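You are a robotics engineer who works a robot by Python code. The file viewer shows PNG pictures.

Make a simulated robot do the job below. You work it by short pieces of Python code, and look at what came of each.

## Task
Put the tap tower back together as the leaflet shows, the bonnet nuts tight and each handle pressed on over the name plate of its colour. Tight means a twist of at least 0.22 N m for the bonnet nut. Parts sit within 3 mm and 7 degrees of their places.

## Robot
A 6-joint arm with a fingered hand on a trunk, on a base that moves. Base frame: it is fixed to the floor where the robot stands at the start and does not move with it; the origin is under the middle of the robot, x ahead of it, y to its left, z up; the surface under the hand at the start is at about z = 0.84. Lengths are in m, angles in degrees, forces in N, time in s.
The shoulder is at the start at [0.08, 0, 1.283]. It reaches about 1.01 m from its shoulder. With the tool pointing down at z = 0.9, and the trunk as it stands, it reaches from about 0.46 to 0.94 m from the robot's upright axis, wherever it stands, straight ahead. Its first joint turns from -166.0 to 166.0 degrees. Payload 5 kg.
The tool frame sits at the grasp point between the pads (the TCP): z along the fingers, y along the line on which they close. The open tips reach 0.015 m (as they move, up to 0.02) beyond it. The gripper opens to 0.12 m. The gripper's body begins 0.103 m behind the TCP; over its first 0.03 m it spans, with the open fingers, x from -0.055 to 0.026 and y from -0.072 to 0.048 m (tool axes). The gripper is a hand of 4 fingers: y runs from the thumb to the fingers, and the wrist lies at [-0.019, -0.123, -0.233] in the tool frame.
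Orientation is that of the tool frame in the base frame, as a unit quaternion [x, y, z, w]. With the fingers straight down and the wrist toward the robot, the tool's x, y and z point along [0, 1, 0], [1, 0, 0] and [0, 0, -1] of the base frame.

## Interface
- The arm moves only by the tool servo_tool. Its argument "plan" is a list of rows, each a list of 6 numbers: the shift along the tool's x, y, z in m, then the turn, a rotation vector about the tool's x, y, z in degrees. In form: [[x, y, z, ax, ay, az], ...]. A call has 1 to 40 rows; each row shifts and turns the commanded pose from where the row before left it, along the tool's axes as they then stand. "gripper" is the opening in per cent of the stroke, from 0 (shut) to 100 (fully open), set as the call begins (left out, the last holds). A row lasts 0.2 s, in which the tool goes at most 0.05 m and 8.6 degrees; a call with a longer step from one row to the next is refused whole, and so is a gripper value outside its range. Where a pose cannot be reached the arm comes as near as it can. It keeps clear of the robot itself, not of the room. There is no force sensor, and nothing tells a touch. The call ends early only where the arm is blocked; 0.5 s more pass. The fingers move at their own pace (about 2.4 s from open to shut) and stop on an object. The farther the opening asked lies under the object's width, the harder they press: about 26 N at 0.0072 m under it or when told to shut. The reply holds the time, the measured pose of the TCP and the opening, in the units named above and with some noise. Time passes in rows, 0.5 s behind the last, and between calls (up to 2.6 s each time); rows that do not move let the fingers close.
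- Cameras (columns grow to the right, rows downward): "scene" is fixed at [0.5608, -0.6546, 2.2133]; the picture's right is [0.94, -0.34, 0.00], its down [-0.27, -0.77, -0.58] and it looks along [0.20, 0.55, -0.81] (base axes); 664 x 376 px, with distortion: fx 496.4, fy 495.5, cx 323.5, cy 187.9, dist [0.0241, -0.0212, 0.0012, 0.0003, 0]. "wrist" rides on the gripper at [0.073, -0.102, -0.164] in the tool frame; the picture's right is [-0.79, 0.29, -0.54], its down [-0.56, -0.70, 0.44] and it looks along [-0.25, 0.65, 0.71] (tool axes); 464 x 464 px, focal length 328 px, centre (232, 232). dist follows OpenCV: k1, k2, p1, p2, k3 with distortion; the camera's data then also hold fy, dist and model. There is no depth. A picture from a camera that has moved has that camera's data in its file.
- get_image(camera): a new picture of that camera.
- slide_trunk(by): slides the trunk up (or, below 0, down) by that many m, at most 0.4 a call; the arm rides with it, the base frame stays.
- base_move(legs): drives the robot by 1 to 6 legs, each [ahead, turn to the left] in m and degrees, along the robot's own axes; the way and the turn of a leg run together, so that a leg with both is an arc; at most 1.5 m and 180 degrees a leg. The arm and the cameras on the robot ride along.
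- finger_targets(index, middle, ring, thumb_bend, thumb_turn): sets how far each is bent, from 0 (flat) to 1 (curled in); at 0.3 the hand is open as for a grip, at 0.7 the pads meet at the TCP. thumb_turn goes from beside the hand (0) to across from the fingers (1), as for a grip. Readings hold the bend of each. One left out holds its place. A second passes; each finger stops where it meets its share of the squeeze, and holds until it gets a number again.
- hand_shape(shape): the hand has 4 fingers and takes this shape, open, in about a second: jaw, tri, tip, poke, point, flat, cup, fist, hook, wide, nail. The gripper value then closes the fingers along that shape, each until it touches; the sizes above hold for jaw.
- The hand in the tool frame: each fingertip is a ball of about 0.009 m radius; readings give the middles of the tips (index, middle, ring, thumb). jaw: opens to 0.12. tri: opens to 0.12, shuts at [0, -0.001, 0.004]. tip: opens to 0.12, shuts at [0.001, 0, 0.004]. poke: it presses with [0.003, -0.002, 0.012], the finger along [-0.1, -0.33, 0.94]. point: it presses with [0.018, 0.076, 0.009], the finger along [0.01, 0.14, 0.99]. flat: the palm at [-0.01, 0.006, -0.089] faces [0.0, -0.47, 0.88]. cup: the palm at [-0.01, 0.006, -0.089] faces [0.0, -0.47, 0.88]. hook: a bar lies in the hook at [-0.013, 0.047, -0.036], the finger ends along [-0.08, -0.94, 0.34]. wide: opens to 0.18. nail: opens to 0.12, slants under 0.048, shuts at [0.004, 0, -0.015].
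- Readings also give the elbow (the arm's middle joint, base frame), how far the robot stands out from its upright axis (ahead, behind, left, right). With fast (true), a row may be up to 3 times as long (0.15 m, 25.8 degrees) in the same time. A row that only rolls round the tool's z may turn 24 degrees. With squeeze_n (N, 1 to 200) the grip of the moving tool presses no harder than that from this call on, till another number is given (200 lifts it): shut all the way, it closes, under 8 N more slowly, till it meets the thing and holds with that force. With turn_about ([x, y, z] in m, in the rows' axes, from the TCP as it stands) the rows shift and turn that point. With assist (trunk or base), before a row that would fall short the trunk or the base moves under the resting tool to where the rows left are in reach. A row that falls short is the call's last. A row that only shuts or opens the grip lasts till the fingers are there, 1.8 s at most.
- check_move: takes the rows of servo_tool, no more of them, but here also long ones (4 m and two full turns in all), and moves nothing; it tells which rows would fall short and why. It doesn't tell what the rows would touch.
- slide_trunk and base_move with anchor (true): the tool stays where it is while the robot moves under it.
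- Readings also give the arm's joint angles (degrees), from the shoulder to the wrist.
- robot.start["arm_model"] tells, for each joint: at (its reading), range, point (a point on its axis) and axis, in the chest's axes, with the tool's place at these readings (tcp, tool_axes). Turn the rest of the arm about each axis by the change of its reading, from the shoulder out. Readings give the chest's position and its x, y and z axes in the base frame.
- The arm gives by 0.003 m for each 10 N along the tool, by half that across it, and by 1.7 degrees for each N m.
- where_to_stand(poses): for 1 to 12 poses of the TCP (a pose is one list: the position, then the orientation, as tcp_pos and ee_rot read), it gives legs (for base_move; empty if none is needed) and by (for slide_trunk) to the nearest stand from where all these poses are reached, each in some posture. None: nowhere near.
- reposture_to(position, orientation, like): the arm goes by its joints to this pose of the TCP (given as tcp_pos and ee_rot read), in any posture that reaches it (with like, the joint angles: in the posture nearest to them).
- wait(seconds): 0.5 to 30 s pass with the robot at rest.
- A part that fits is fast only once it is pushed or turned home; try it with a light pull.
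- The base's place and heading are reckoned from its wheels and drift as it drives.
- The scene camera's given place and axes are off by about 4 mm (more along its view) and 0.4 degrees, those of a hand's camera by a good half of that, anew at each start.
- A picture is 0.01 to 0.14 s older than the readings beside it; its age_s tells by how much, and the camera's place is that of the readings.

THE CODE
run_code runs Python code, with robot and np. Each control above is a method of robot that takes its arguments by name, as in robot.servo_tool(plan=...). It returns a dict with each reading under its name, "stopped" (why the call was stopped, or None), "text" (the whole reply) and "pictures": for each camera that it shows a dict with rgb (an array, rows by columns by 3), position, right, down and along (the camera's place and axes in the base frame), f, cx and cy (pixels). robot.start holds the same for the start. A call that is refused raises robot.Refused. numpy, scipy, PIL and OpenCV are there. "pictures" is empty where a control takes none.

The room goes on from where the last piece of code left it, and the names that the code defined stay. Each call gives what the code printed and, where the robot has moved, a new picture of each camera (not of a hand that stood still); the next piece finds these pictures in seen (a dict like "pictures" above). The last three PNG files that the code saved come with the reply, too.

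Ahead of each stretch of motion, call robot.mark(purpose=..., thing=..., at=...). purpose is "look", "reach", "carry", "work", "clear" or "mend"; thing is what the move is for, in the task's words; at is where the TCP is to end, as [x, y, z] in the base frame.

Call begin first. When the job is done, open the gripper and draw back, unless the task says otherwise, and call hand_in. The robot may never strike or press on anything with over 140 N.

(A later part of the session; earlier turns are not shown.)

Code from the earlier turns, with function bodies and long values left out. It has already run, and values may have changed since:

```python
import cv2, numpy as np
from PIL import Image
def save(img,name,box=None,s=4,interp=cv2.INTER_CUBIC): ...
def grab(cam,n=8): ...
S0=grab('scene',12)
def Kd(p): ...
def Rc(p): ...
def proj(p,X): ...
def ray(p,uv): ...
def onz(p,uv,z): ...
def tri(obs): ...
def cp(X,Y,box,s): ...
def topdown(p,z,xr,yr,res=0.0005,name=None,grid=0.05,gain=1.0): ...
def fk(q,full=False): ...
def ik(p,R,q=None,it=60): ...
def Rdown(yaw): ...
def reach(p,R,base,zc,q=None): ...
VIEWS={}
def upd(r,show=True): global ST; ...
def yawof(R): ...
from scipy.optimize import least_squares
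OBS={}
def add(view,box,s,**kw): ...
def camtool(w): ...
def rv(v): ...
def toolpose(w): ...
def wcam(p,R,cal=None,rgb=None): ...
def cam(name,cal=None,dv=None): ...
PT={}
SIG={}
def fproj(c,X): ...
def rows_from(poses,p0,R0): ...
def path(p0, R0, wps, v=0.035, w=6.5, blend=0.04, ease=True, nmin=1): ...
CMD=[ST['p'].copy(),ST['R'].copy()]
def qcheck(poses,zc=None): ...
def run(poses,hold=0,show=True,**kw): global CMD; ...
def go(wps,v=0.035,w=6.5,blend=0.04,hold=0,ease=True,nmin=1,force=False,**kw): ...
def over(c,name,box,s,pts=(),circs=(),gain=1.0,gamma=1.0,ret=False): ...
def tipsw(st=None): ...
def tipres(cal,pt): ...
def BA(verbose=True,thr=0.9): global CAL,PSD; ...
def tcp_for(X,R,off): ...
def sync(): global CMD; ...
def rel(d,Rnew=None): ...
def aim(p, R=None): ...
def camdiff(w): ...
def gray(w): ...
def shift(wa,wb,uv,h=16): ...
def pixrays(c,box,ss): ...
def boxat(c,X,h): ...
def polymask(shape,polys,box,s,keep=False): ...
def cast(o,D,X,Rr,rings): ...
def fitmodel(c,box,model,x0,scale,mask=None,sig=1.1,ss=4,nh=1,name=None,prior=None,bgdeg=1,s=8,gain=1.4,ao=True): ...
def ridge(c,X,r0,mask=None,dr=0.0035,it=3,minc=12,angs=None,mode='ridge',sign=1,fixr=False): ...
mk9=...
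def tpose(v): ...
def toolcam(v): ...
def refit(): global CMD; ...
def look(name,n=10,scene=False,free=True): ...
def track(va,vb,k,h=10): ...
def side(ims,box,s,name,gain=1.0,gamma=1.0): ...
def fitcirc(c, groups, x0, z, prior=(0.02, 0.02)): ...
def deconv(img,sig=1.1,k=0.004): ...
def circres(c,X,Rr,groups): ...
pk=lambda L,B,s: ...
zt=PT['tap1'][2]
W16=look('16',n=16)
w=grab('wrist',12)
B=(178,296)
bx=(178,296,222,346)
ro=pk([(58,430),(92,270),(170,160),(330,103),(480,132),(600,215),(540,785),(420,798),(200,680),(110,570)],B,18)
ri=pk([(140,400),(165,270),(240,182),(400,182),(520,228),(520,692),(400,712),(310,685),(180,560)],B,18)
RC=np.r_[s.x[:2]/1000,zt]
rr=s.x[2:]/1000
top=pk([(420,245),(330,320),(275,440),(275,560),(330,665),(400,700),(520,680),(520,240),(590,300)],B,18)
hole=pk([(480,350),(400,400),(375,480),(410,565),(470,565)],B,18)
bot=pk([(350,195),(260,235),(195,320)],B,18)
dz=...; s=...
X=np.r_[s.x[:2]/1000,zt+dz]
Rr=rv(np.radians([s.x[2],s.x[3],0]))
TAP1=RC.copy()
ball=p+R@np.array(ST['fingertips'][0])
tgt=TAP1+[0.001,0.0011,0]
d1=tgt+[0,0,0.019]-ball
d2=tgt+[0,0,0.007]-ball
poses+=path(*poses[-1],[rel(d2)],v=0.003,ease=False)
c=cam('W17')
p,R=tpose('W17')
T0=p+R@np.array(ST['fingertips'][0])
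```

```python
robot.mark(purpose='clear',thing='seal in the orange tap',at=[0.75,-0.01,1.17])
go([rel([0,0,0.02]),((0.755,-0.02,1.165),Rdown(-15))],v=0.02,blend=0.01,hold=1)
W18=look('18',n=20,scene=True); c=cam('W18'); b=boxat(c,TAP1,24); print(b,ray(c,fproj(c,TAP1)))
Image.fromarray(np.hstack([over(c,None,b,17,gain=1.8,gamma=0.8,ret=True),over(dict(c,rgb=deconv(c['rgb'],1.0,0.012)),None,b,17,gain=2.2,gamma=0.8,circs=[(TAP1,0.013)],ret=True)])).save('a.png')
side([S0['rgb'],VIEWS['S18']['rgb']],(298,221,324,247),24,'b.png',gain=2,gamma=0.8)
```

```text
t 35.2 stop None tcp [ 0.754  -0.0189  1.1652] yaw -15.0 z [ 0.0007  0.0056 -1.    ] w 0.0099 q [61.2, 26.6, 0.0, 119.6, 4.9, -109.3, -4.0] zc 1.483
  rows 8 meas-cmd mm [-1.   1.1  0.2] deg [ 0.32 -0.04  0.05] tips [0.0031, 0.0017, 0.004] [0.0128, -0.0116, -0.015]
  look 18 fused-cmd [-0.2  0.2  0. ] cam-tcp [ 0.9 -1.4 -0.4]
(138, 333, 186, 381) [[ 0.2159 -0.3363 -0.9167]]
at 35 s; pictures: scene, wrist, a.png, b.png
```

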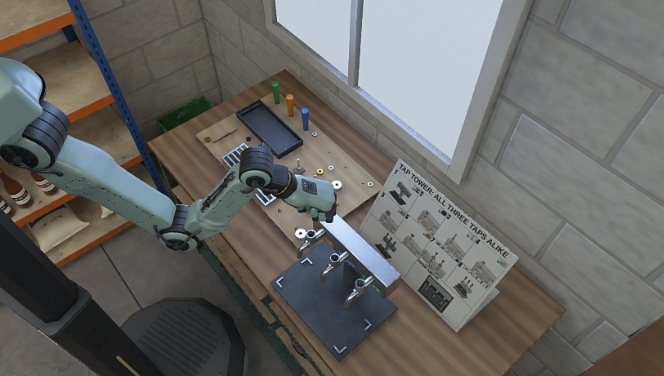

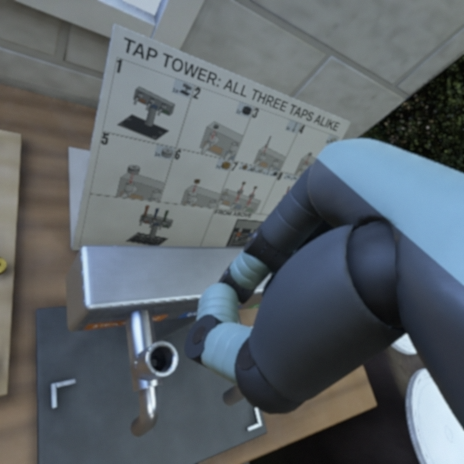

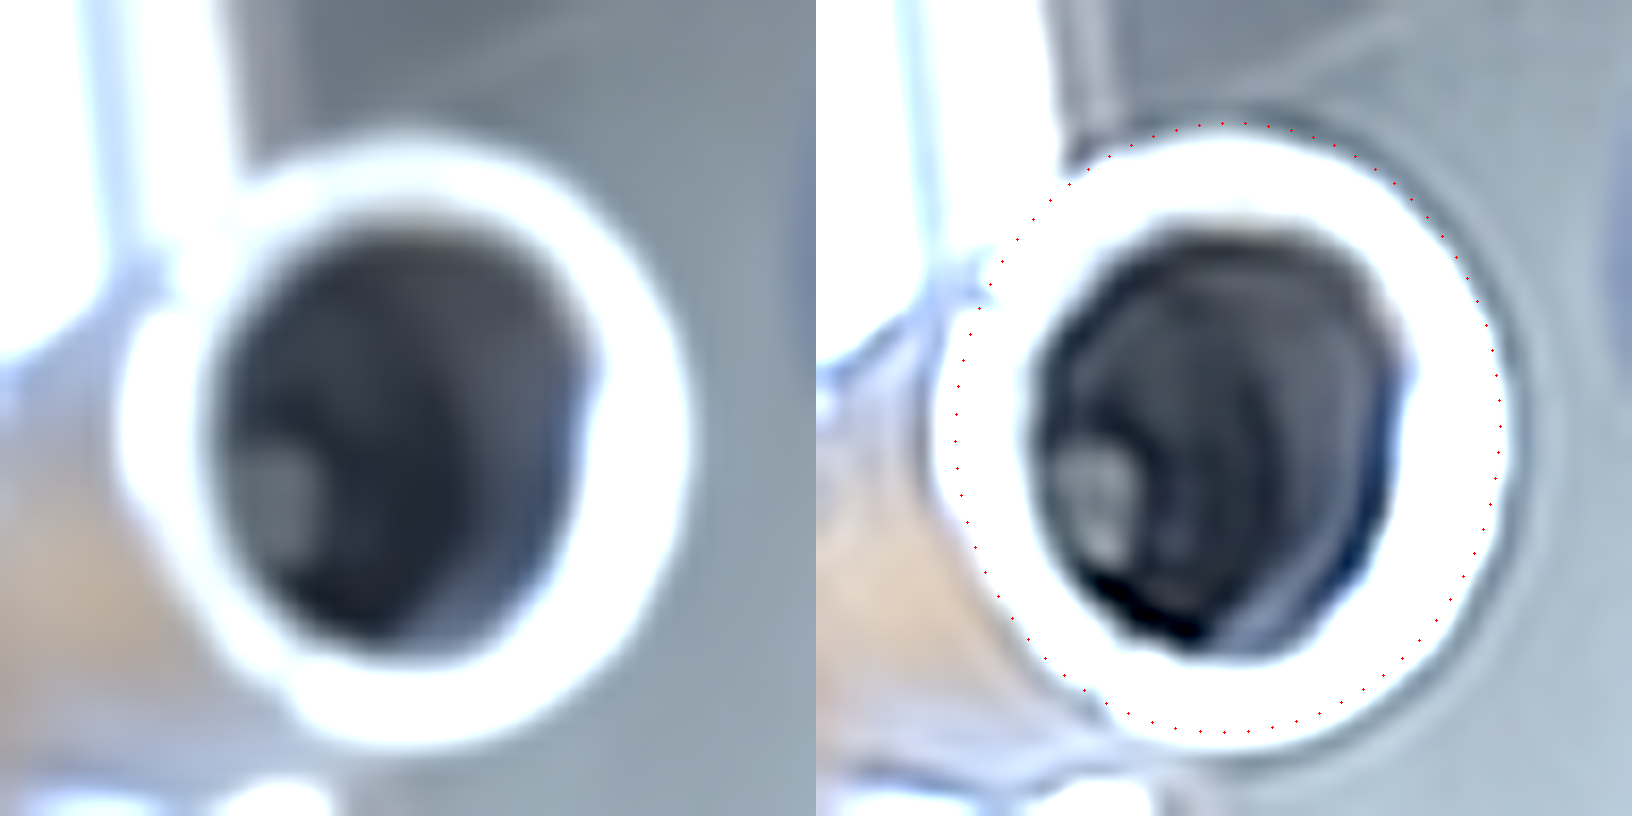

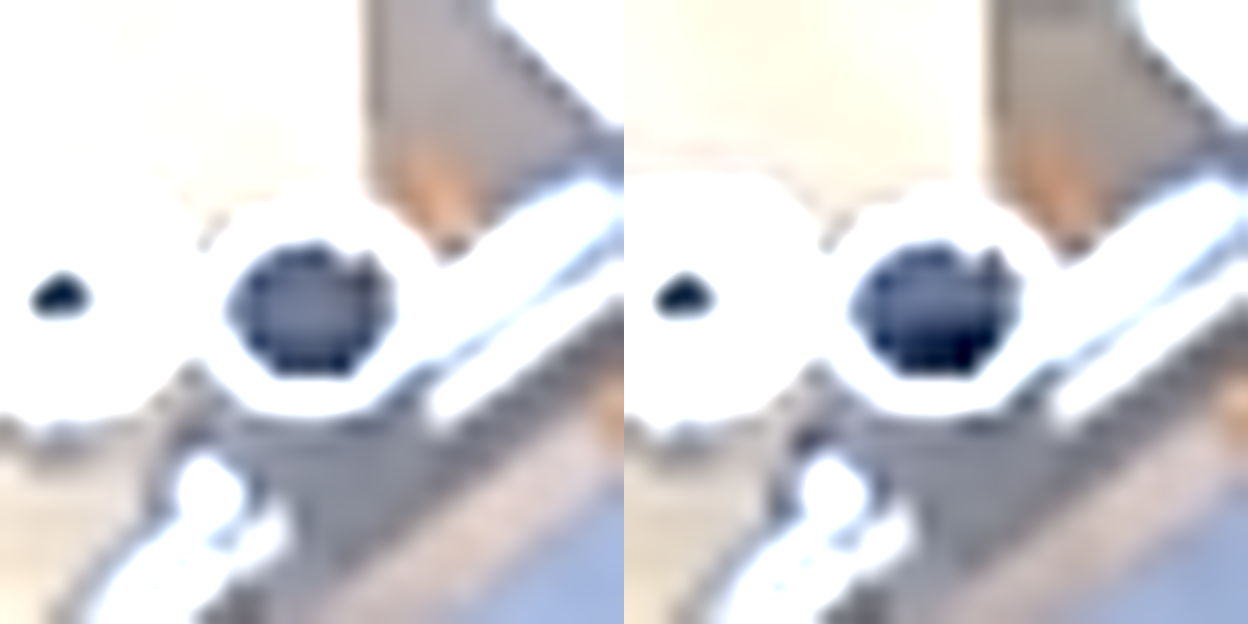

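```python
c=cam('W18')
Xo,ro_,n,e,po=ridge(c,TAP1,0.013,None,dr=0.002,mode='edge',sign=-1,minc=8); print('outer',Xo,ro_,n,e)
Xi,ri_,n,e,pi_=ridge(c,TAP1,0.010,None,dr=0.002,mode='edge',sign=1,minc=8); print('inner',Xi,ri_,n,e)
Xr,rr_,n,e,pr_=ridge(c,TAP1,0.0115,None,dr=0.0035); print('ridge',Xr,rr_,n,e)
over(c,'a.png',boxat(c,TAP1,24),20,pts=list(po)+list(pi_),circs=[(Xo,ro_),(Xi,ri_)])
over(c,'b.png',(0,0,360,464),3,pts=[PT[k] for k in('Lbl','plBL','hdFL','hdBL','Lbr','brassT')])
```

```text
outer [ 0.737 -0.016  1.076] 0.012924492913122374 60 0.2287319685954188
inner [ 0.7368 -0.0156  1.076 ] 0.009574496979432773 60 0.32254581619420647
ridge [ 0.7369 -0.0157  1.076 ] 0.01148297881222542 58 0.25569190140265885
at 35 s; pictures: a.png, b.png
```

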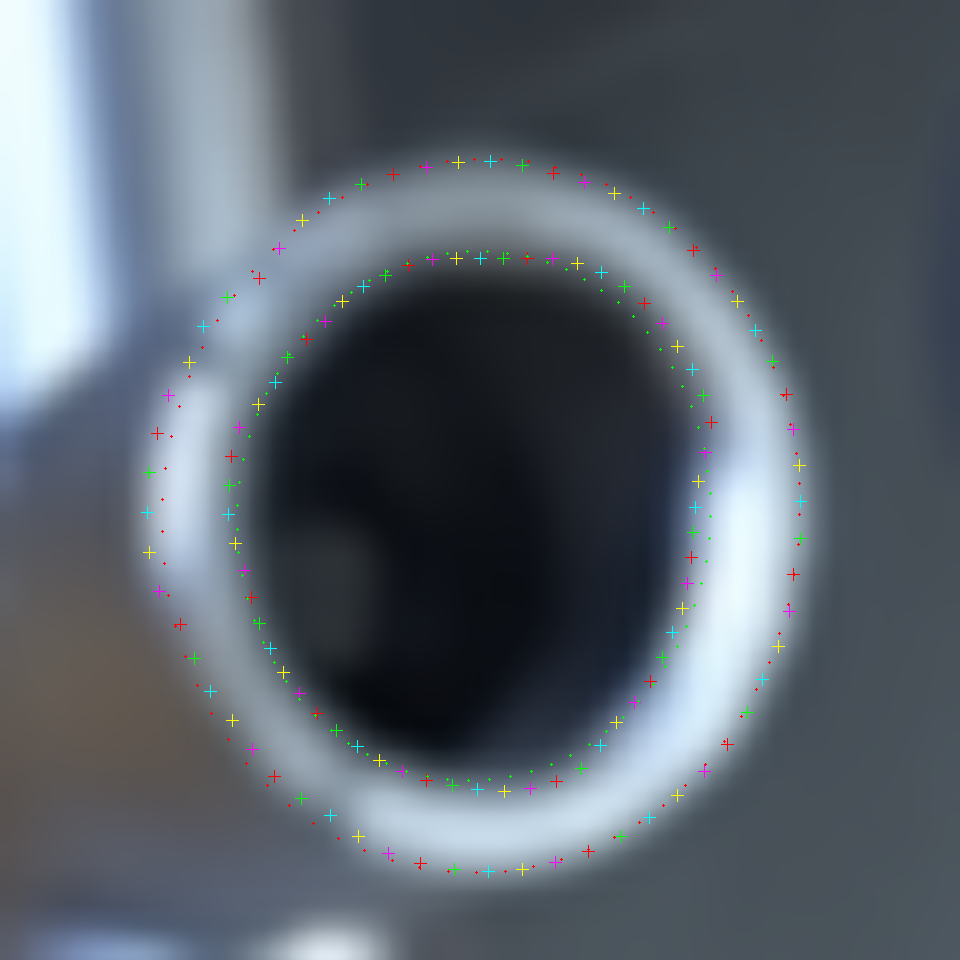

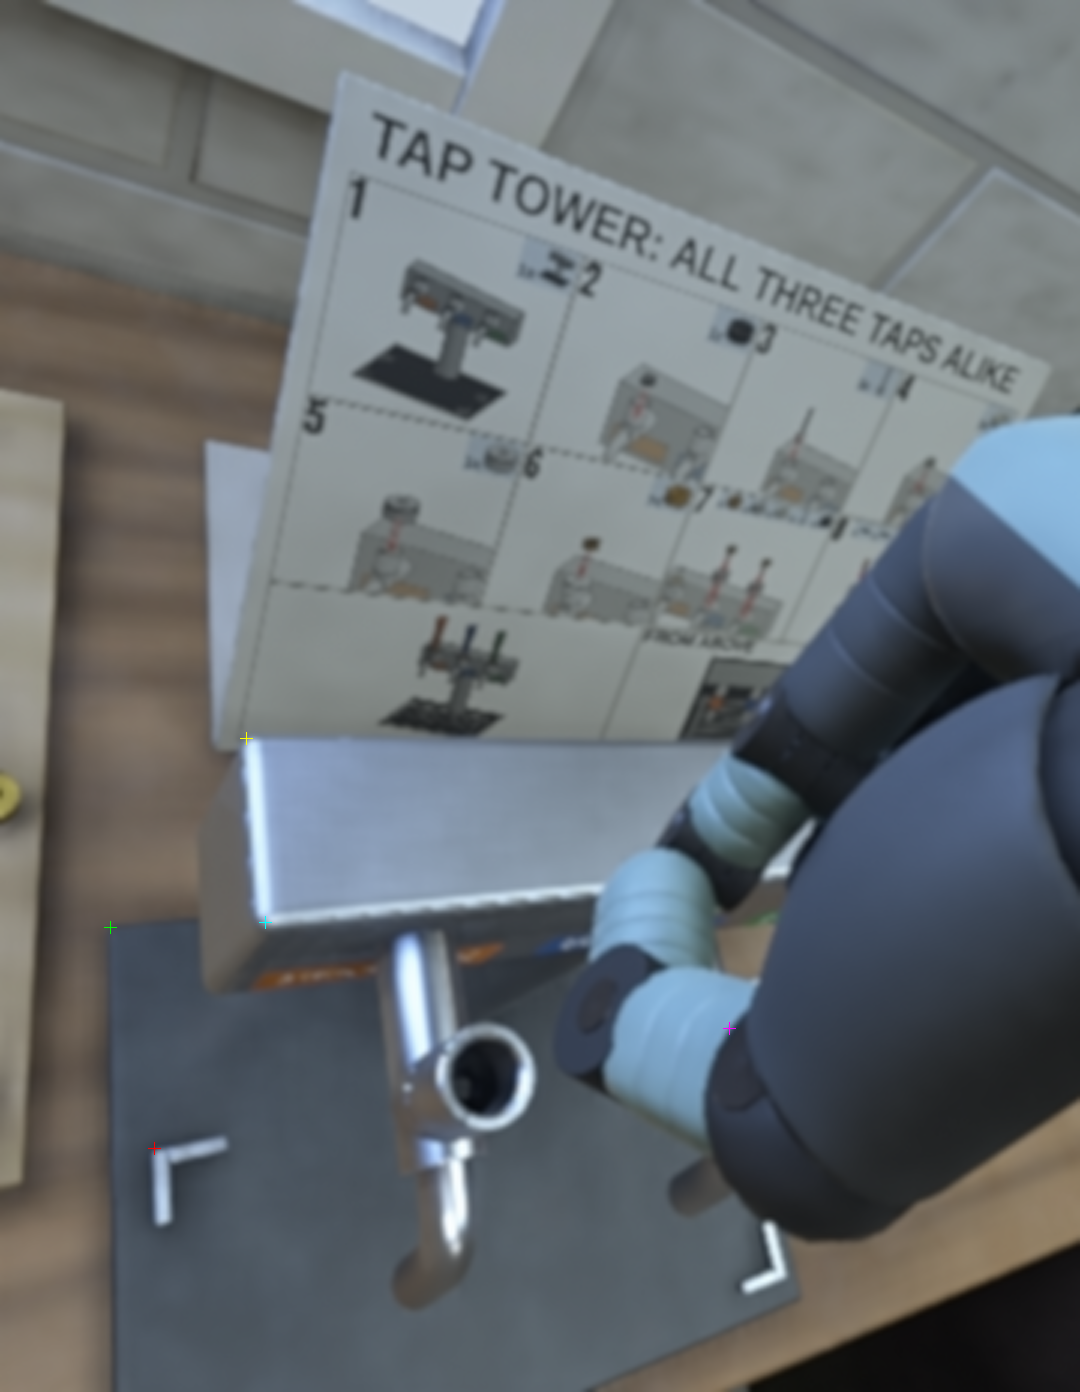

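```python
OBS[('W18','tap1')]=fproj(c,Xo)[0]; SIG[('W18','tap1')]=0.25
OBS[('W16','tap1')]=fproj(cam('W16'),RC)[0]; SIG[('W16','tap1')]=0.4
for v,mk in (('W9',mk9),('W1',None)):
    cc=cam(v); X,r,n,e,_=ridge(cc,TAP1,0.0129,mk,dr=0.0028,mode='edge',sign=-1,minc=6,fixr=True); print(v,X,n,e,fproj(cc,X)[0]-OBS[(v,'tap1')]); OBS[(v,'tap1')]=fproj(cc,X)[0]; SIG[(v,'tap1')]=0.4
OBS.pop(('W10','tap1'))
add('W18',(0,0),3,Lbl=(154,1149),plBL=(110,927),Lfr=(788,1281),plFR=(800,1298))
for k in ('Lbl','plBL','hdFL','hdBL'):
    u,cc,d=track('W9','W16',k); OBS[('W16',k)]=u; SIG[('W16',k)]=SIG.get(('W9',k),0.5)
BA(); print(PT['tap1'],PSD['tap1'],PT['lev1'],PSD['lev1'])
robot.mark(purpose='reach',thing='lever for the orange tap',at=[0.875,0.193,0.915])
r=upd(robot.hand_shape(shape='tip')); print(ST['fingertips'],ST['bend'])
YL=4; R=Rdown(YL); p=tcp_for(PT['lev1']+[0,0,0.05],R,[0.001,0,0.004])
go([((0.80,0.13,1.15),Rdown(-3)),(p,R)],v=0.04,blend=0.08,hold=1,gripper=25,squeeze_n=200)
W19=look('19',n=12); c=cam('W19')
over(c,'a.png',(0,0,464,464),2.5,pts=[PT[k] for k in('lev1','sealC','nutB','nutC','wash1','wash2')])
```

```text
W9 [ 0.7374 -0.0151  1.076 ] 36 0.21711716832594102 [ 0.7643 -0.0432]
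W1 [ 0.738  -0.0148  1.076 ] 55 0.23864566382877372 [ 0.358  -0.0603]
ht [ 0.0014  0.0017 -0.0004] +- [0.0009 0.0014 0.0017]
hr [-0.0016  0.0023  0.0049] +- [0.003  0.003  0.0021]
f 0.0039 +- 0.0047
k1 0.0082 +- 0.0056
st [-0.008  -0.0076 -0.0013] +- [0.0035 0.0037 0.0046]
sr [-0.0033  0.0065 -0.0053] +- [0.0019 0.0025 0.0027]
sf -0.0035 +- 0.0033
dr [-0.0012 -0.0006 -0.007 ] +- [0.001  0.0024 0.0034]
c [ 0.3229 -0.4498] +- [0.8632 0.846 ]
rms 0.36 {('S0', 'plBL'): [2.7, -1.6], ('W0', 'plBL'): [-1.1, -0.1], ('W1', 'Lfl'): [-0.6, -0.9], ('W1', 'plBL'): [-1.2, -0.5], ('W1', 'hdBL'): [-1.9, 0.2], ('W2', 'trFR'): [1.5, -0.4]}
[ 0.7372 -0.0155  1.0761] [1.1327 1.11   1.6878] [0.8753 0.1926 0.9217] [2.0356 1.5663 2.8711]
t 36.1 stop None tcp [ 0.7539 -0.0188  1.165 ] yaw -15.0 z [ 0.0007  0.0056 -1.    ] w 0.1114 q [61.2, 26.6, 0.0, 119.7, 4.9, -109.3, -4.0] zc 1.483
[[0.0007, 0.0636, 0.0056], [-0.0106, -0.0058, -0.0558], [-0.0332, -0.0074, -0.0654], [0.0009, -0.0684, 0.0024]] [0.32, 0.93, 0.95, 0.33, 0.97]
t 38.9 stop None tcp [0.8755 0.1924 0.9756] yaw 3.9 z [ 0.0013  0.0043 -1.    ] w 0.0268 q [38.2, 23.5, 0.0, 87.1, 2.2, -73.6, -3.0] zc 1.483
  rows 12 meas-cmd mm [ 0.1  0.8 -0.1] deg [ 0.25 -0.07 -0.11] tips [0.0004, 0.0245, 0.005] [0.0, -0.0246, 0.0042]
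  look 19 fused-cmd [-0.1  0.6 -0.1] cam-tcp [-0.5  0.9 -0.4]
at 39 s; pictures: scene, wrist, a.png
```

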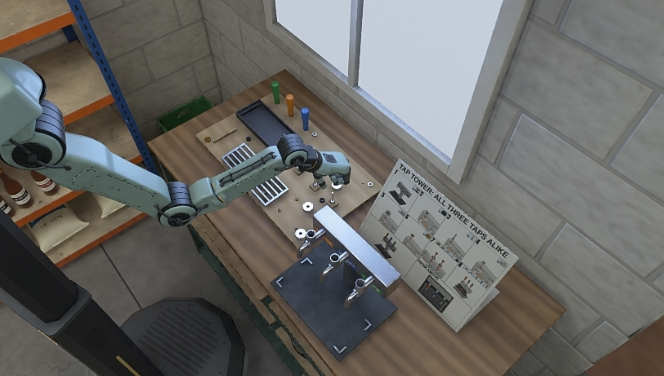

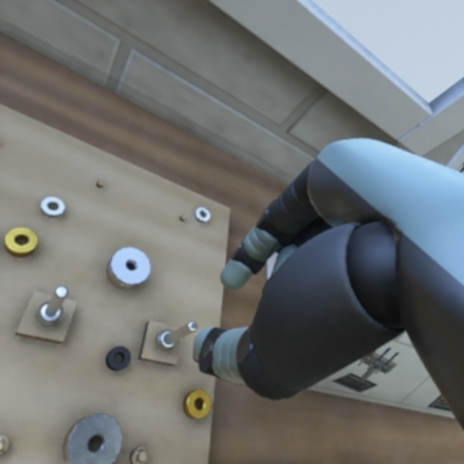

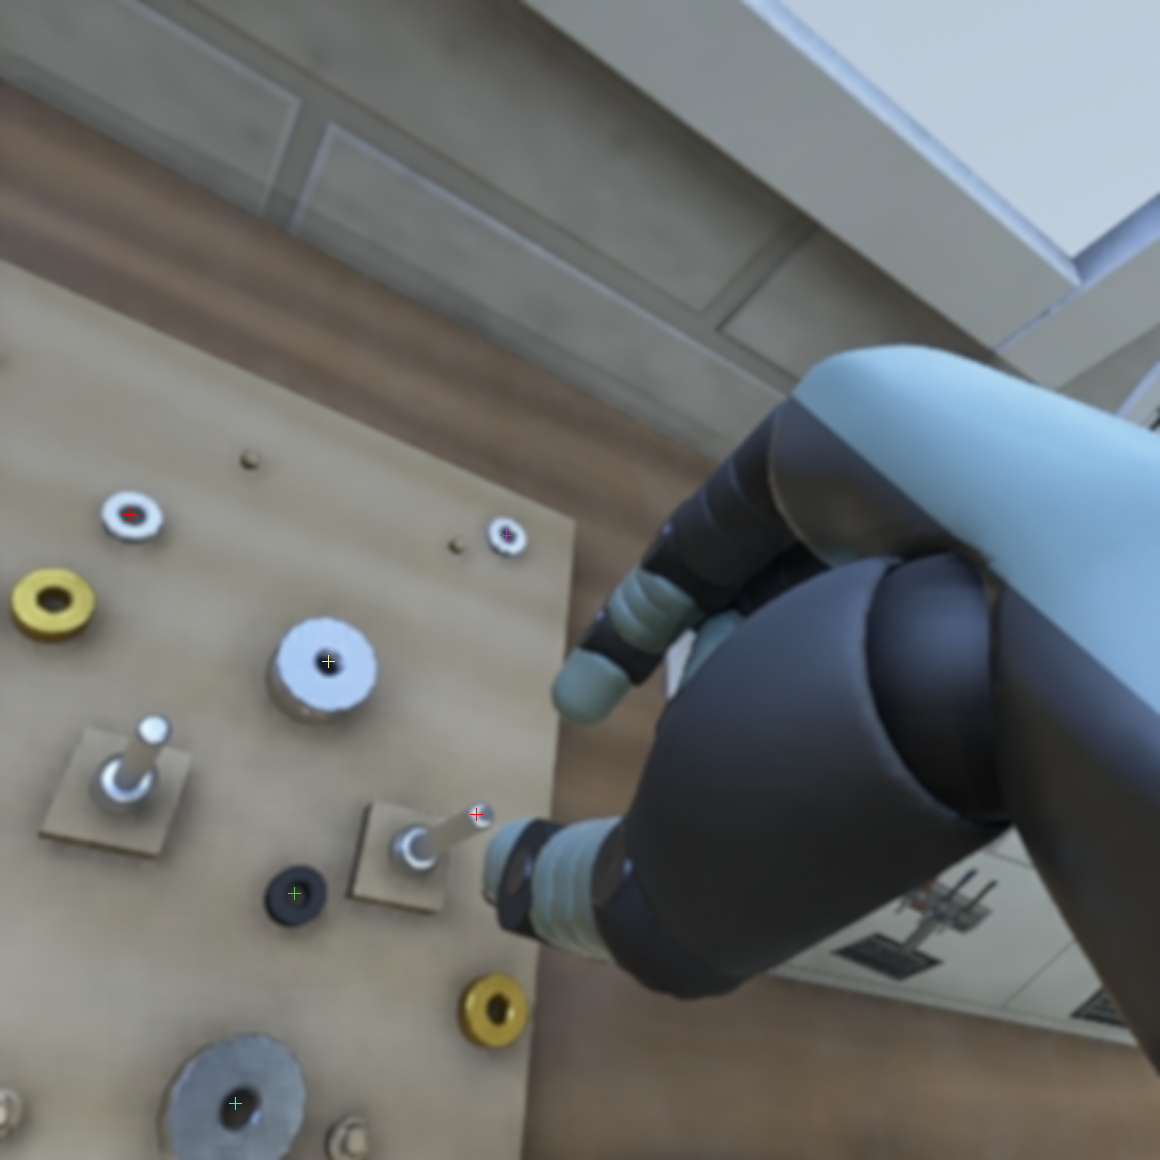

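```python
W19['rgb']=(W19['rgb']*12+grab('wrist',12)['rgb']*12)/24; c=cam('W19')
over(c,'a.png',(0,180,230,464),5,gain=1.1)
over(c,'b.png',(130,305,210,375),14,gain=1.1)
```

```text
at 39 s; pictures: a.png, b.png
```

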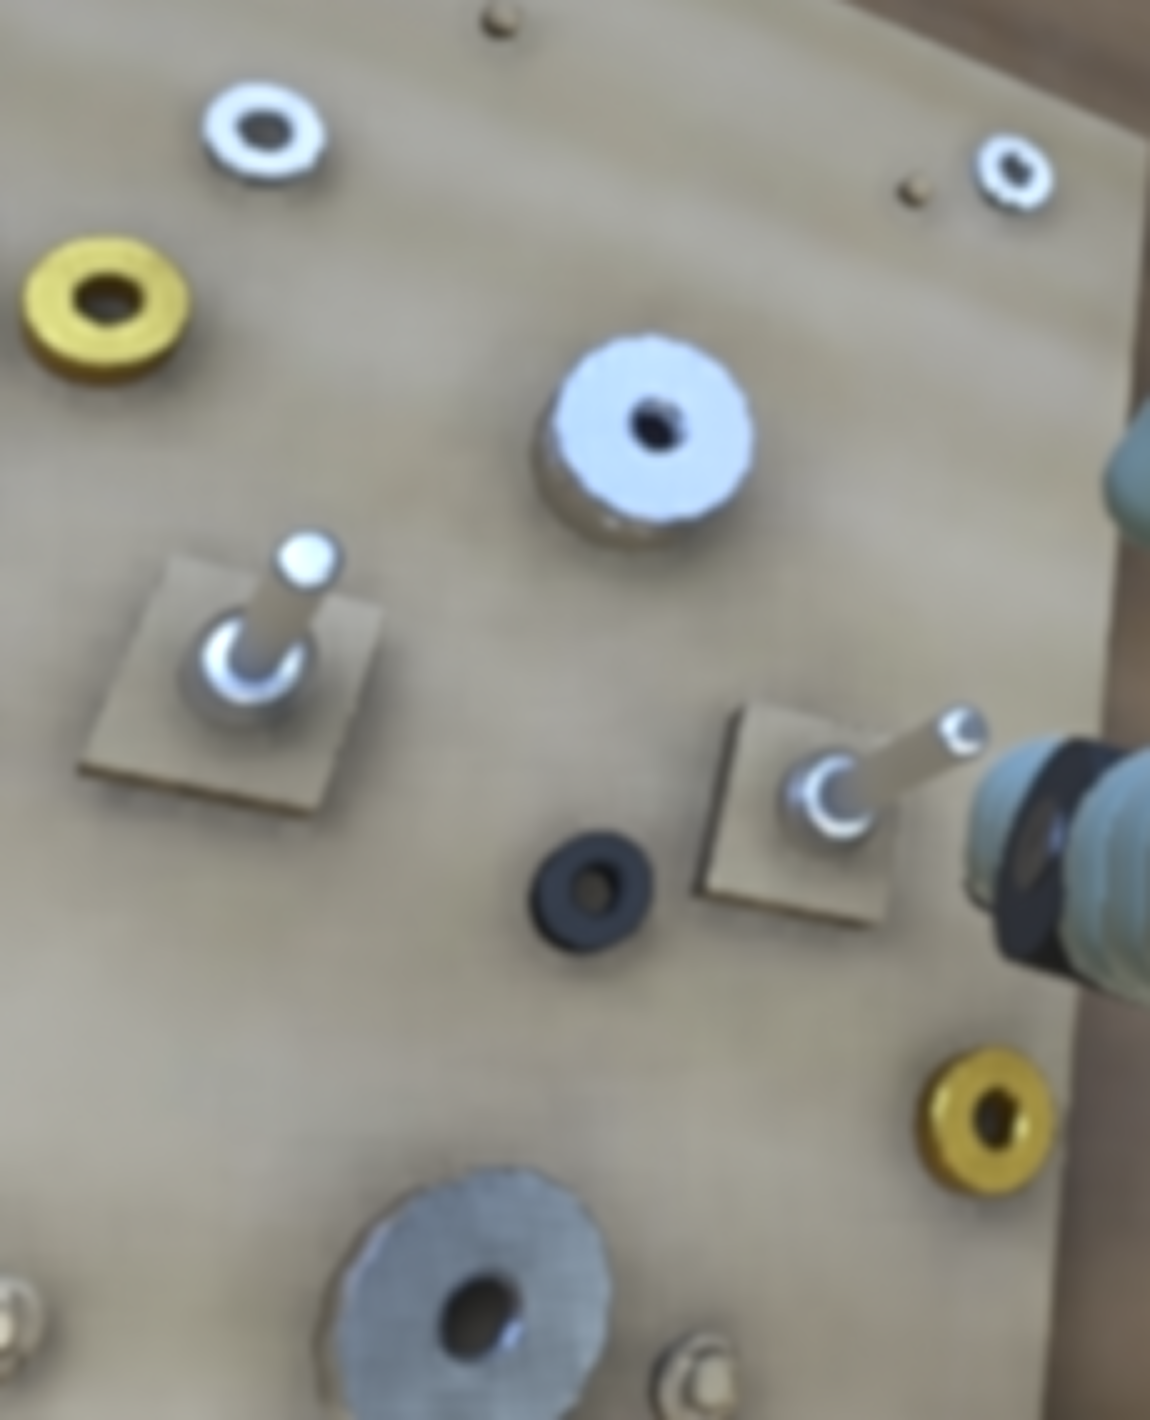

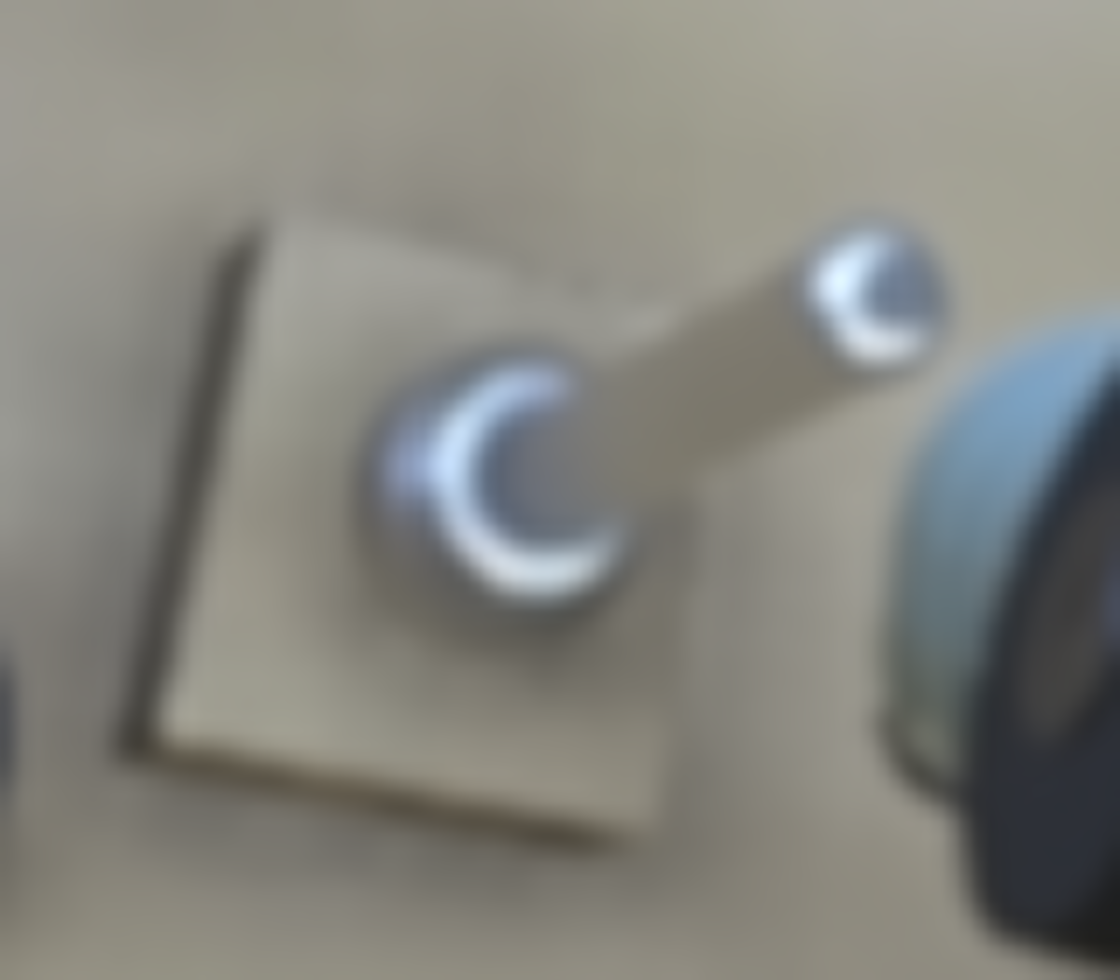

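```python
add('W19',(0,180),5,wash2=(265,130),wash1=(1015,172),brassM=(107,300),nutC=(656,427),lev2=(308,559),sealC=(591,892),brassT=(995,1119),nutB=(479,1316))
add('W19',(130,305),14,lev1=(877,293),ball1=(512,497))
add('W0',(0,0),7,ball1=(622,186)); add('W1',(0,0),2.5,ball1=(151,338)); SIG[('W0','ball1')]=SIG[('W1','ball1')]=0.8
add('W0',(0,0),7,sealC=(378,191))
BA(False)
for k in ('lev1','lev2','ball1','wash1','wash2','brassM','brassT','nutA','nutB','nutC','sealC','sealA','tap1'): print(k,PT[k],PSD[k].round(1))
c=cam('W19')
def ringfit(v,k,dims,h,name=None,mask=None,z=None,free=True,**kw):
    c=cam(v); X=PT[k].copy() if isinstance(k,str) else np.array(k,float)
    if z is not None: X=onz(c,fproj(c,X),z)[0]
    if free:
        x,e=fitmodel(c,boxat(c,X,h),lambda x:(np.r_[x[:2],X[2]],np.eye(3),[(x[2],x[3],-x[4],0)]),[X[0],X[1],*dims],[0.0005]*5,name=name,s=10,sig=0.9,mask=mask,gain=1.0,**kw)
    else:
        x,e=fitmodel(c,boxat(c,X,h),lambda x:(np.r_[x[:2],X[2]],np.eye(3),[(dims[0],dims[1],-dims[2],0)]),[X[0],X[1]],[0.0005]*2,name=name,s=10,sig=0.9,mask=mask,gain=1.0,**kw)
    return np.r_[x[:2],X[2]],x[2:],e
print('washer',ringfit('W19','wash2',(0.009,0.0045,0.003),20,'a.png'))
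print('brass',ringfit('W19','brassM',(0.011,0.0045,0.006),24,'b.png'))
print('nut',ringfit('W19','nutC',(0.017,0.0045,0.015),30,'c.png',nh=3))
for k,rp in (('lev1',5.2),('ball1',10.6)):
    zc=(PT[k]-c['position'])@c['along']; print(k,'radius',rp*zc/c['f'])
```

```text
lev1 [0.8758 0.1918 0.9226] [1.6 1.  2.1]
lev2 [0.8455 0.2764 0.9227] [1.7 1.  2.6]
ball1 [0.8761 0.191  0.8732] [1.7 1.1 2.3]
wash1 [1.0222 0.2212 0.8634] [2.1 1.3 2.4]
wash2 [0.9219 0.3338 0.8631] [1.9 1.2 2.3]
brassM [0.8807 0.3288 0.8671] [1.9 1.3 3.2]
brassT [0.8498 0.1397 0.8679] [1.5 1.1 2.2]
nutA [0.7398 0.1119 0.8752] [1.5 1.1 2.3]
nutB [0.7937 0.2002 0.8754] [1.4 0.9 2.1]
nutC [0.913  0.2511 0.8747] [1.8 1.1 2.5]
sealC [0.8479 0.2154 0.862 ] [1.6 1.  2.2]
sealA [0.6427 0.5645 0.863 ] [1.6 0.7 2.1]
tap1 [ 0.7375 -0.0158  1.0761] [1.1 1.1 1.6]
washer (array([0.9222, 0.334 , 0.8631]), array([0.009 , 0.0044, 0.001 ]), 4.415234722403371)
brass (array([0.8809, 0.3288, 0.8671]), array([0.0107, 0.0045, 0.0052]), 5.511056476592285)
nut (array([0.913 , 0.251 , 0.8747]), array([0.0171, 0.0047, 0.0107]), 6.070203933901111)
lev1 radius 0.0037691537209234354
ball1 radius 0.008828243905248978
at 39 s; pictures: a.png, b.png, c.png
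```

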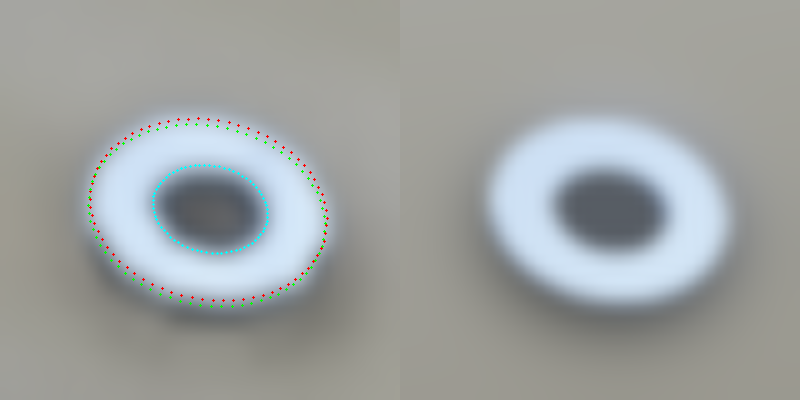

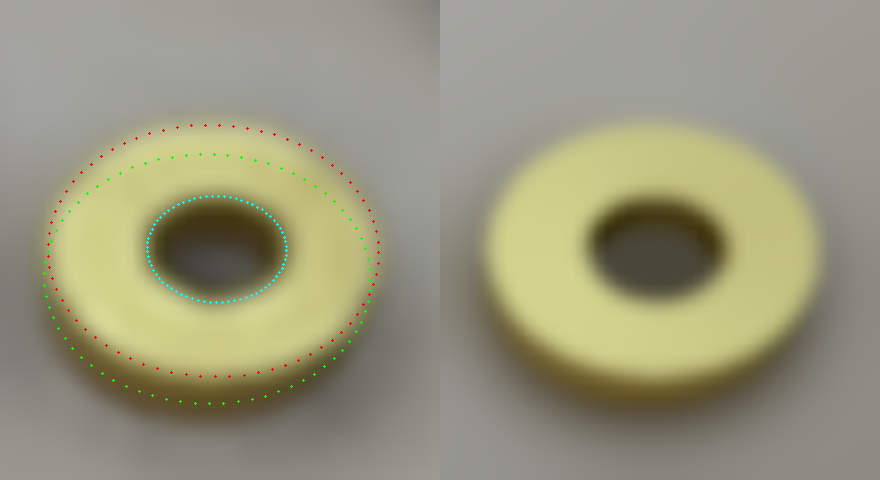

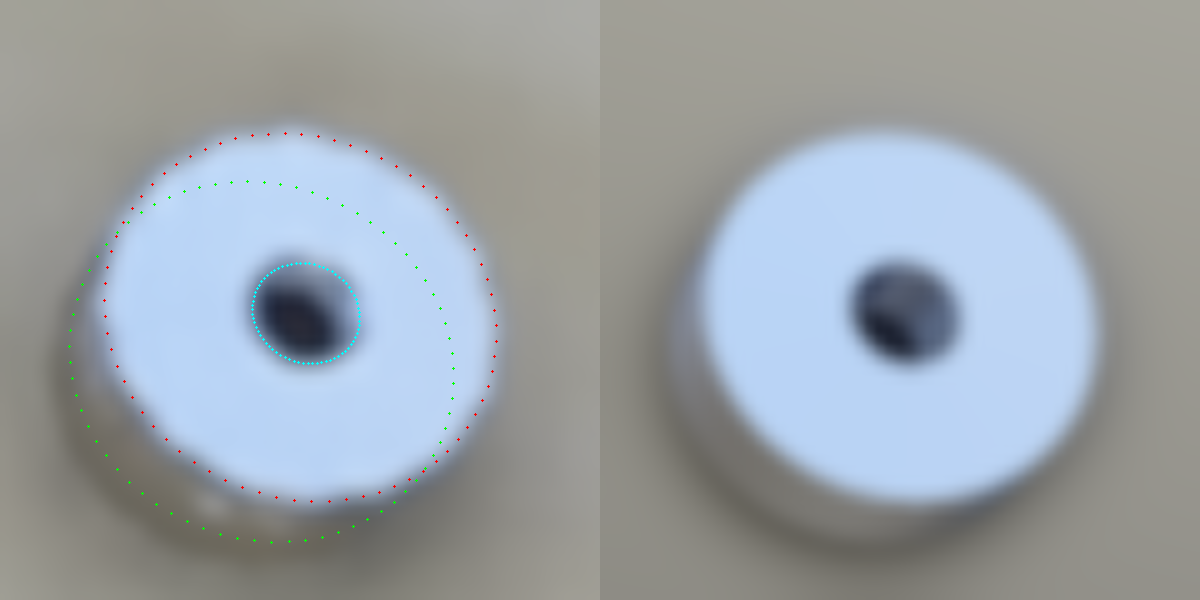

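```python
R=Rdown(YL); L=(PT['lev1']+PT['ball1'])/2; p=tcp_for([L[0],L[1],0.9135],R,[0.0003,0,0.0048])
go([(p,R)],v=0.018,hold=1)
W20=look('20',n=10); c=cam('W20'); p,R=tpose('W20'); T=[p+R@np.array(t) for t in ST['fingertips']]
over(c,'a.png',(160,255,270,365),10,pts=[PT['lev1'],PT['ball1'],T[0],T[3],(T[0]+T[3])/2],gain=1.2)
print(R.T@(PT['lev1']-p))
```

```text
t 40.4 stop None tcp [0.8742 0.1903 0.9176] yaw 3.9 z [ 0.0013  0.0043 -1.    ] w 0.0268 q [38.5, 22.1, 0.0, 79.4, 2.5, -64.6, -3.7] zc 1.483
  rows 7 meas-cmd mm [-1.7 -0.8 -0.7] deg [ 0.25 -0.07 -0.11] tips [0.0004, 0.0245, 0.005] [0.0, -0.0246, 0.0042]
  look 20 fused-cmd [-0.3 -0.3 -0.2] cam-tcp [1.9 0.2 0.2]
[ 0.0011  0.0004 -0.0046]
at 40 s; pictures: scene, wrist, a.png
```

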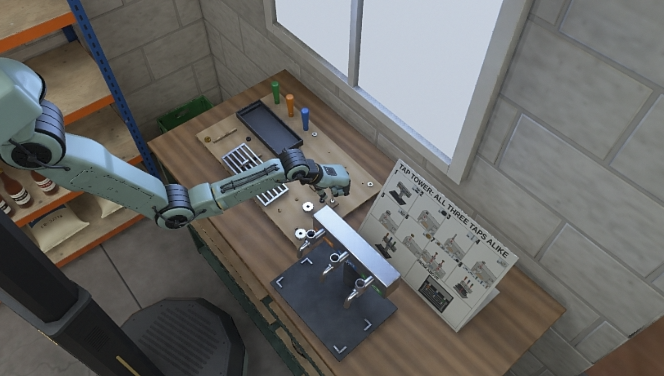

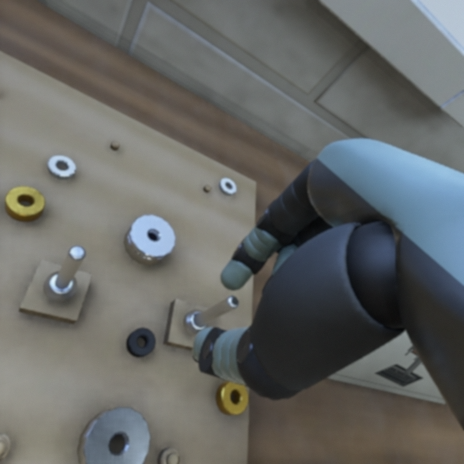

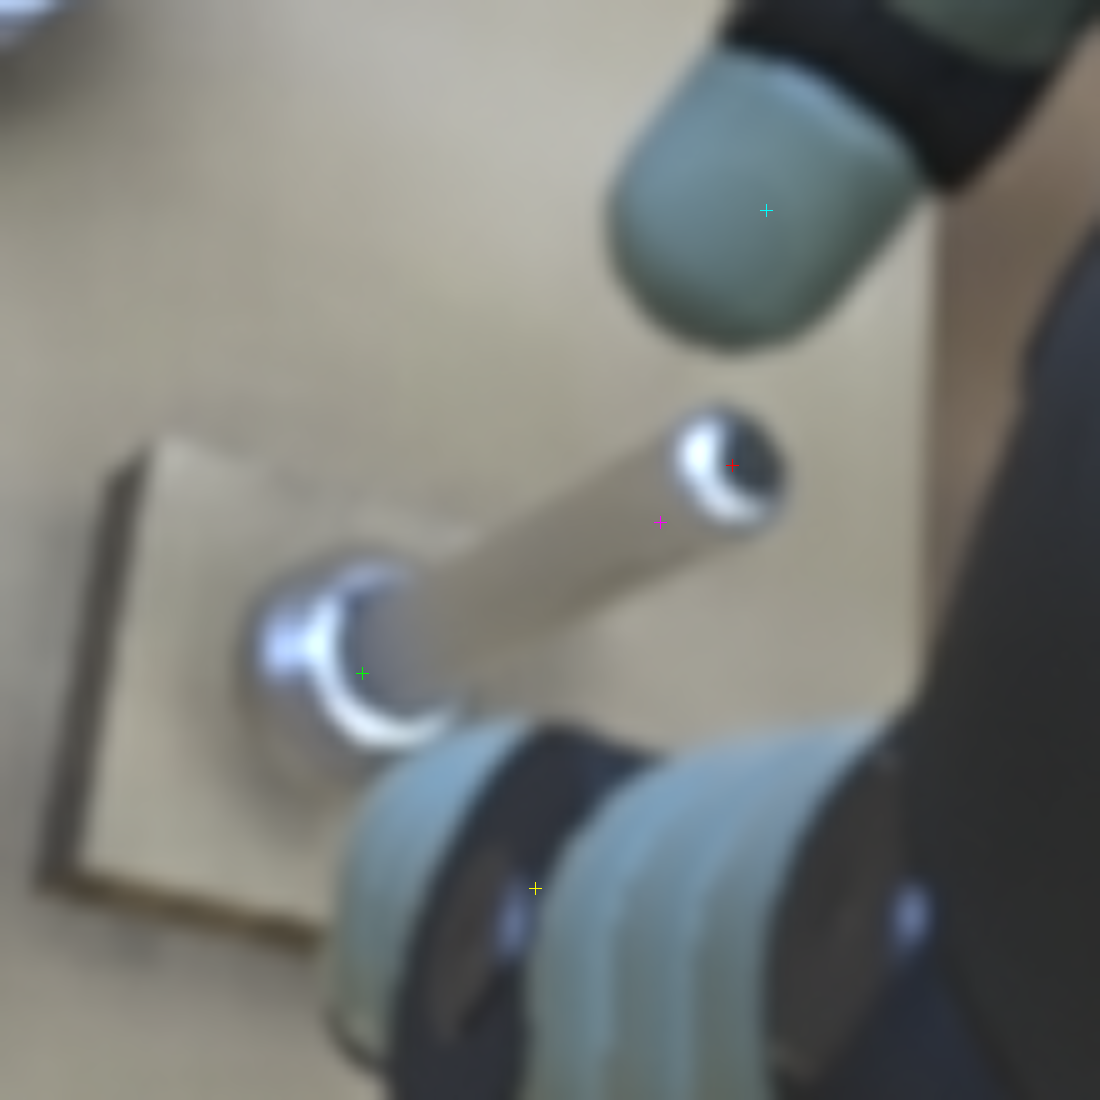

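```python
add('W20',(160,255),10,lev1=(730,468),ball1=(368,672))
run([],hold=1,gripper=0,squeeze_n=12); print(ST['fingertips'])
W21=look('21',n=6,free=False)
robot.mark(purpose='carry',thing='lever for the orange tap',at=[0.7375,-0.016,1.112])
go([rel([0,0,0.045])],v=0.012)
W22=look('22',n=12)
side([W21['rgb'],W22['rgb']],(160,255,270,365),7,'a.png',gain=1.2)
```

```text
t 42.1 stop None tcp [0.874  0.1902 0.9181] yaw 3.9 z [ 0.0013  0.0043 -1.    ] w 0.0 q [38.5, 22.1, 0.0, 79.5, 2.5, -64.6, -3.7] zc 1.483
  rows 1 meas-cmd mm [-1.8 -0.8 -0.1] deg [ 0.25 -0.09 -0.1 ] tips [0.0035, 0.0034, 0.0055] [-0.001, -0.0102, 0.003]
[[0.0035, 0.0034, 0.0055], [-0.0111, -0.0053, -0.0623], [-0.0326, -0.0078, -0.0705], [-0.001, -0.0102, 0.003]]
  look 21 fused-cmd [-0.9 -0.6 -0. ] cam-tcp [1.8 0.3 0.1]
t 43.9 stop None tcp [0.876  0.1912 0.9651] yaw 3.9 z [ 0.0041  0.0044 -1.    ] w 0.0 q [38.5, 23.1, 0.0, 85.8, 2.3, -71.8, -3.3] zc 1.483
  rows 6 meas-cmd mm [0.2 0.2 1.9] deg [ 0.25 -0.26 -0.1 ] tips [0.0046, 0.0038, 0.0046] [-0.0012, -0.0085, 0.0028]
  look 22 fused-cmd [0.1 0.1 0.7] cam-tcp [-0.  -0.1 -0.6]
at 44 s; pictures: scene, wrist, a.png
```

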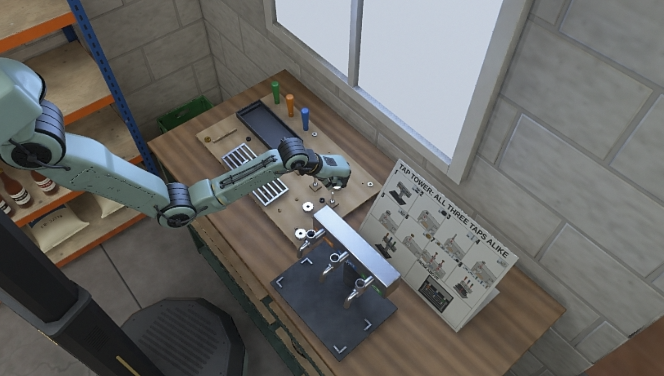

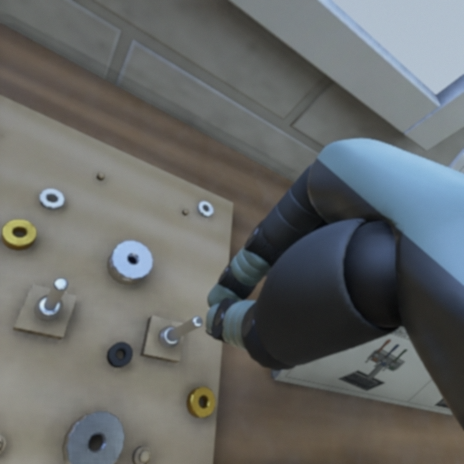

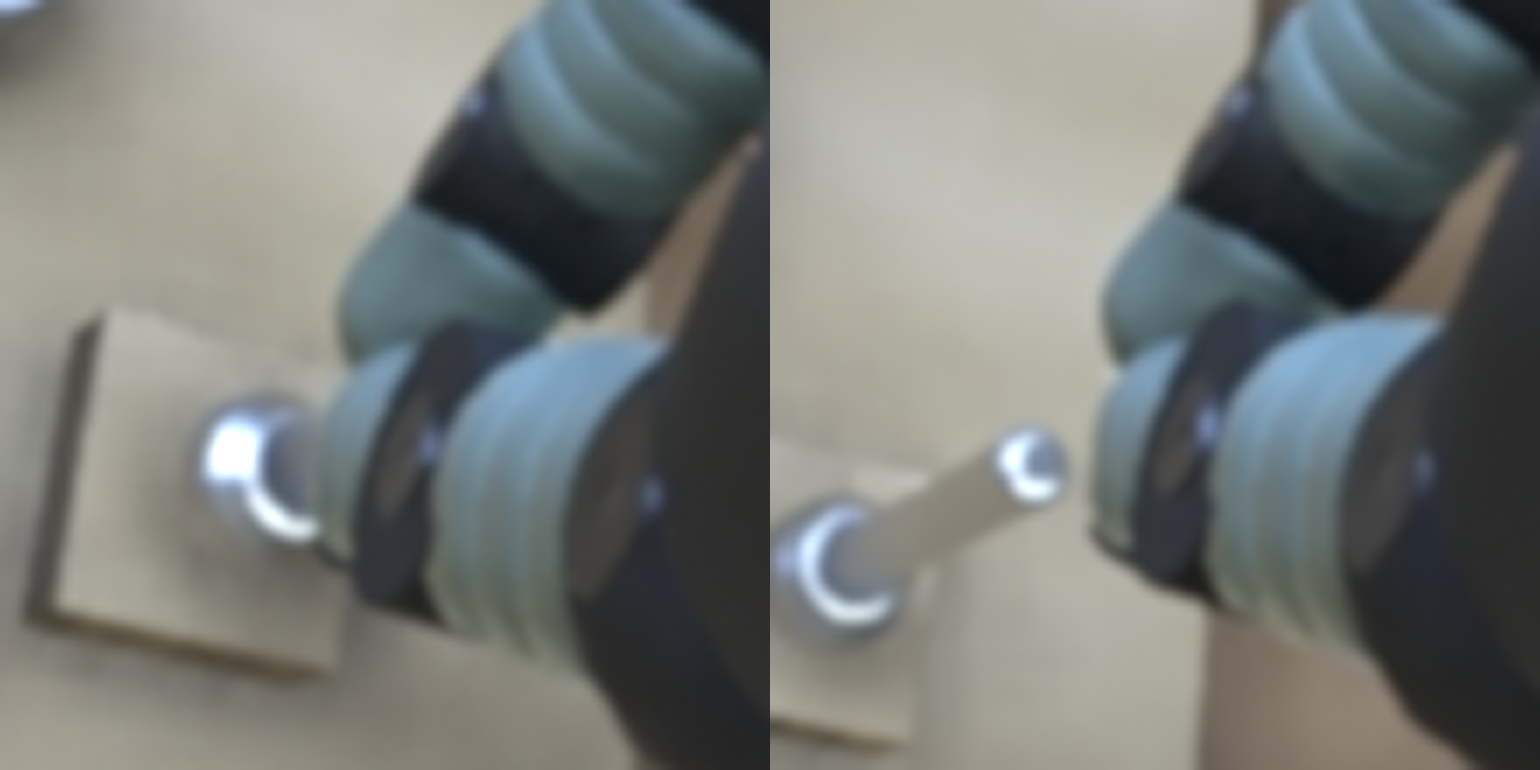

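```python
robot.mark(purpose='mend',thing='lever for the orange tap',at=[0.876,0.191,0.915])
r=upd(robot.hand_shape(shape='tri')); print(ST['fingertips'],ST['bend'])
go([rel([0,0,-0.022])],v=0.004,gripper=20,squeeze_n=200,hold=2); print(ST['fingertips'],ST['bend'])
W23=look('23',n=10); c=cam('W23'); p,R=tpose('W23'); T=[p+R@np.array(t) for t in ST['fingertips']]
over(c,'a.png',(150,255,290,375),8,pts=[PT['lev1'],PT['ball1'],T[0],T[1],T[3]],gain=1.2)
```

```text
t 44.8 stop None tcp [0.876  0.1913 0.9648] yaw 3.9 z [ 0.0013  0.0043 -1.    ] w 0.1121 q [38.5, 23.1, 0.0, 85.8, 2.4, -71.8, -3.4] zc 1.483
[[0.0107, 0.0653, 0.0047], [-0.0109, 0.0628, 0.0062], [-0.0325, -0.0082, -0.0676], [0.0005, -0.0617, 0.0039]] [0.31, 0.34, 0.96, 0.34, 0.98]
t 47.2 stop None tcp [0.8751 0.1909 0.9416] yaw 3.9 z [ 0.0013  0.0043 -1.    ] w 0.0246 q [38.5, 22.4, 0.0, 83.0, 2.4, -68.4, -3.5] zc 1.483
  rows 10 meas-cmd mm [-0.8 -0.1  0.2] deg [ 0.23 -0.06 -0.1 ] tips [0.0103, 0.0195, 0.0047] [0.0001, -0.0195, 0.0032]
[[0.0103, 0.0195, 0.0047], [-0.0115, 0.0198, 0.005], [-0.0332, -0.0079, -0.0659], [0.0001, -0.0195, 0.0032]] [0.63, 0.63, 0.95, 0.61, 1.0]
  look 23 fused-cmd [-0.3 -0.   0.2] cam-tcp [0.3 0.1 0.6]
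at 47 s; pictures: scene, wrist, a.png
```

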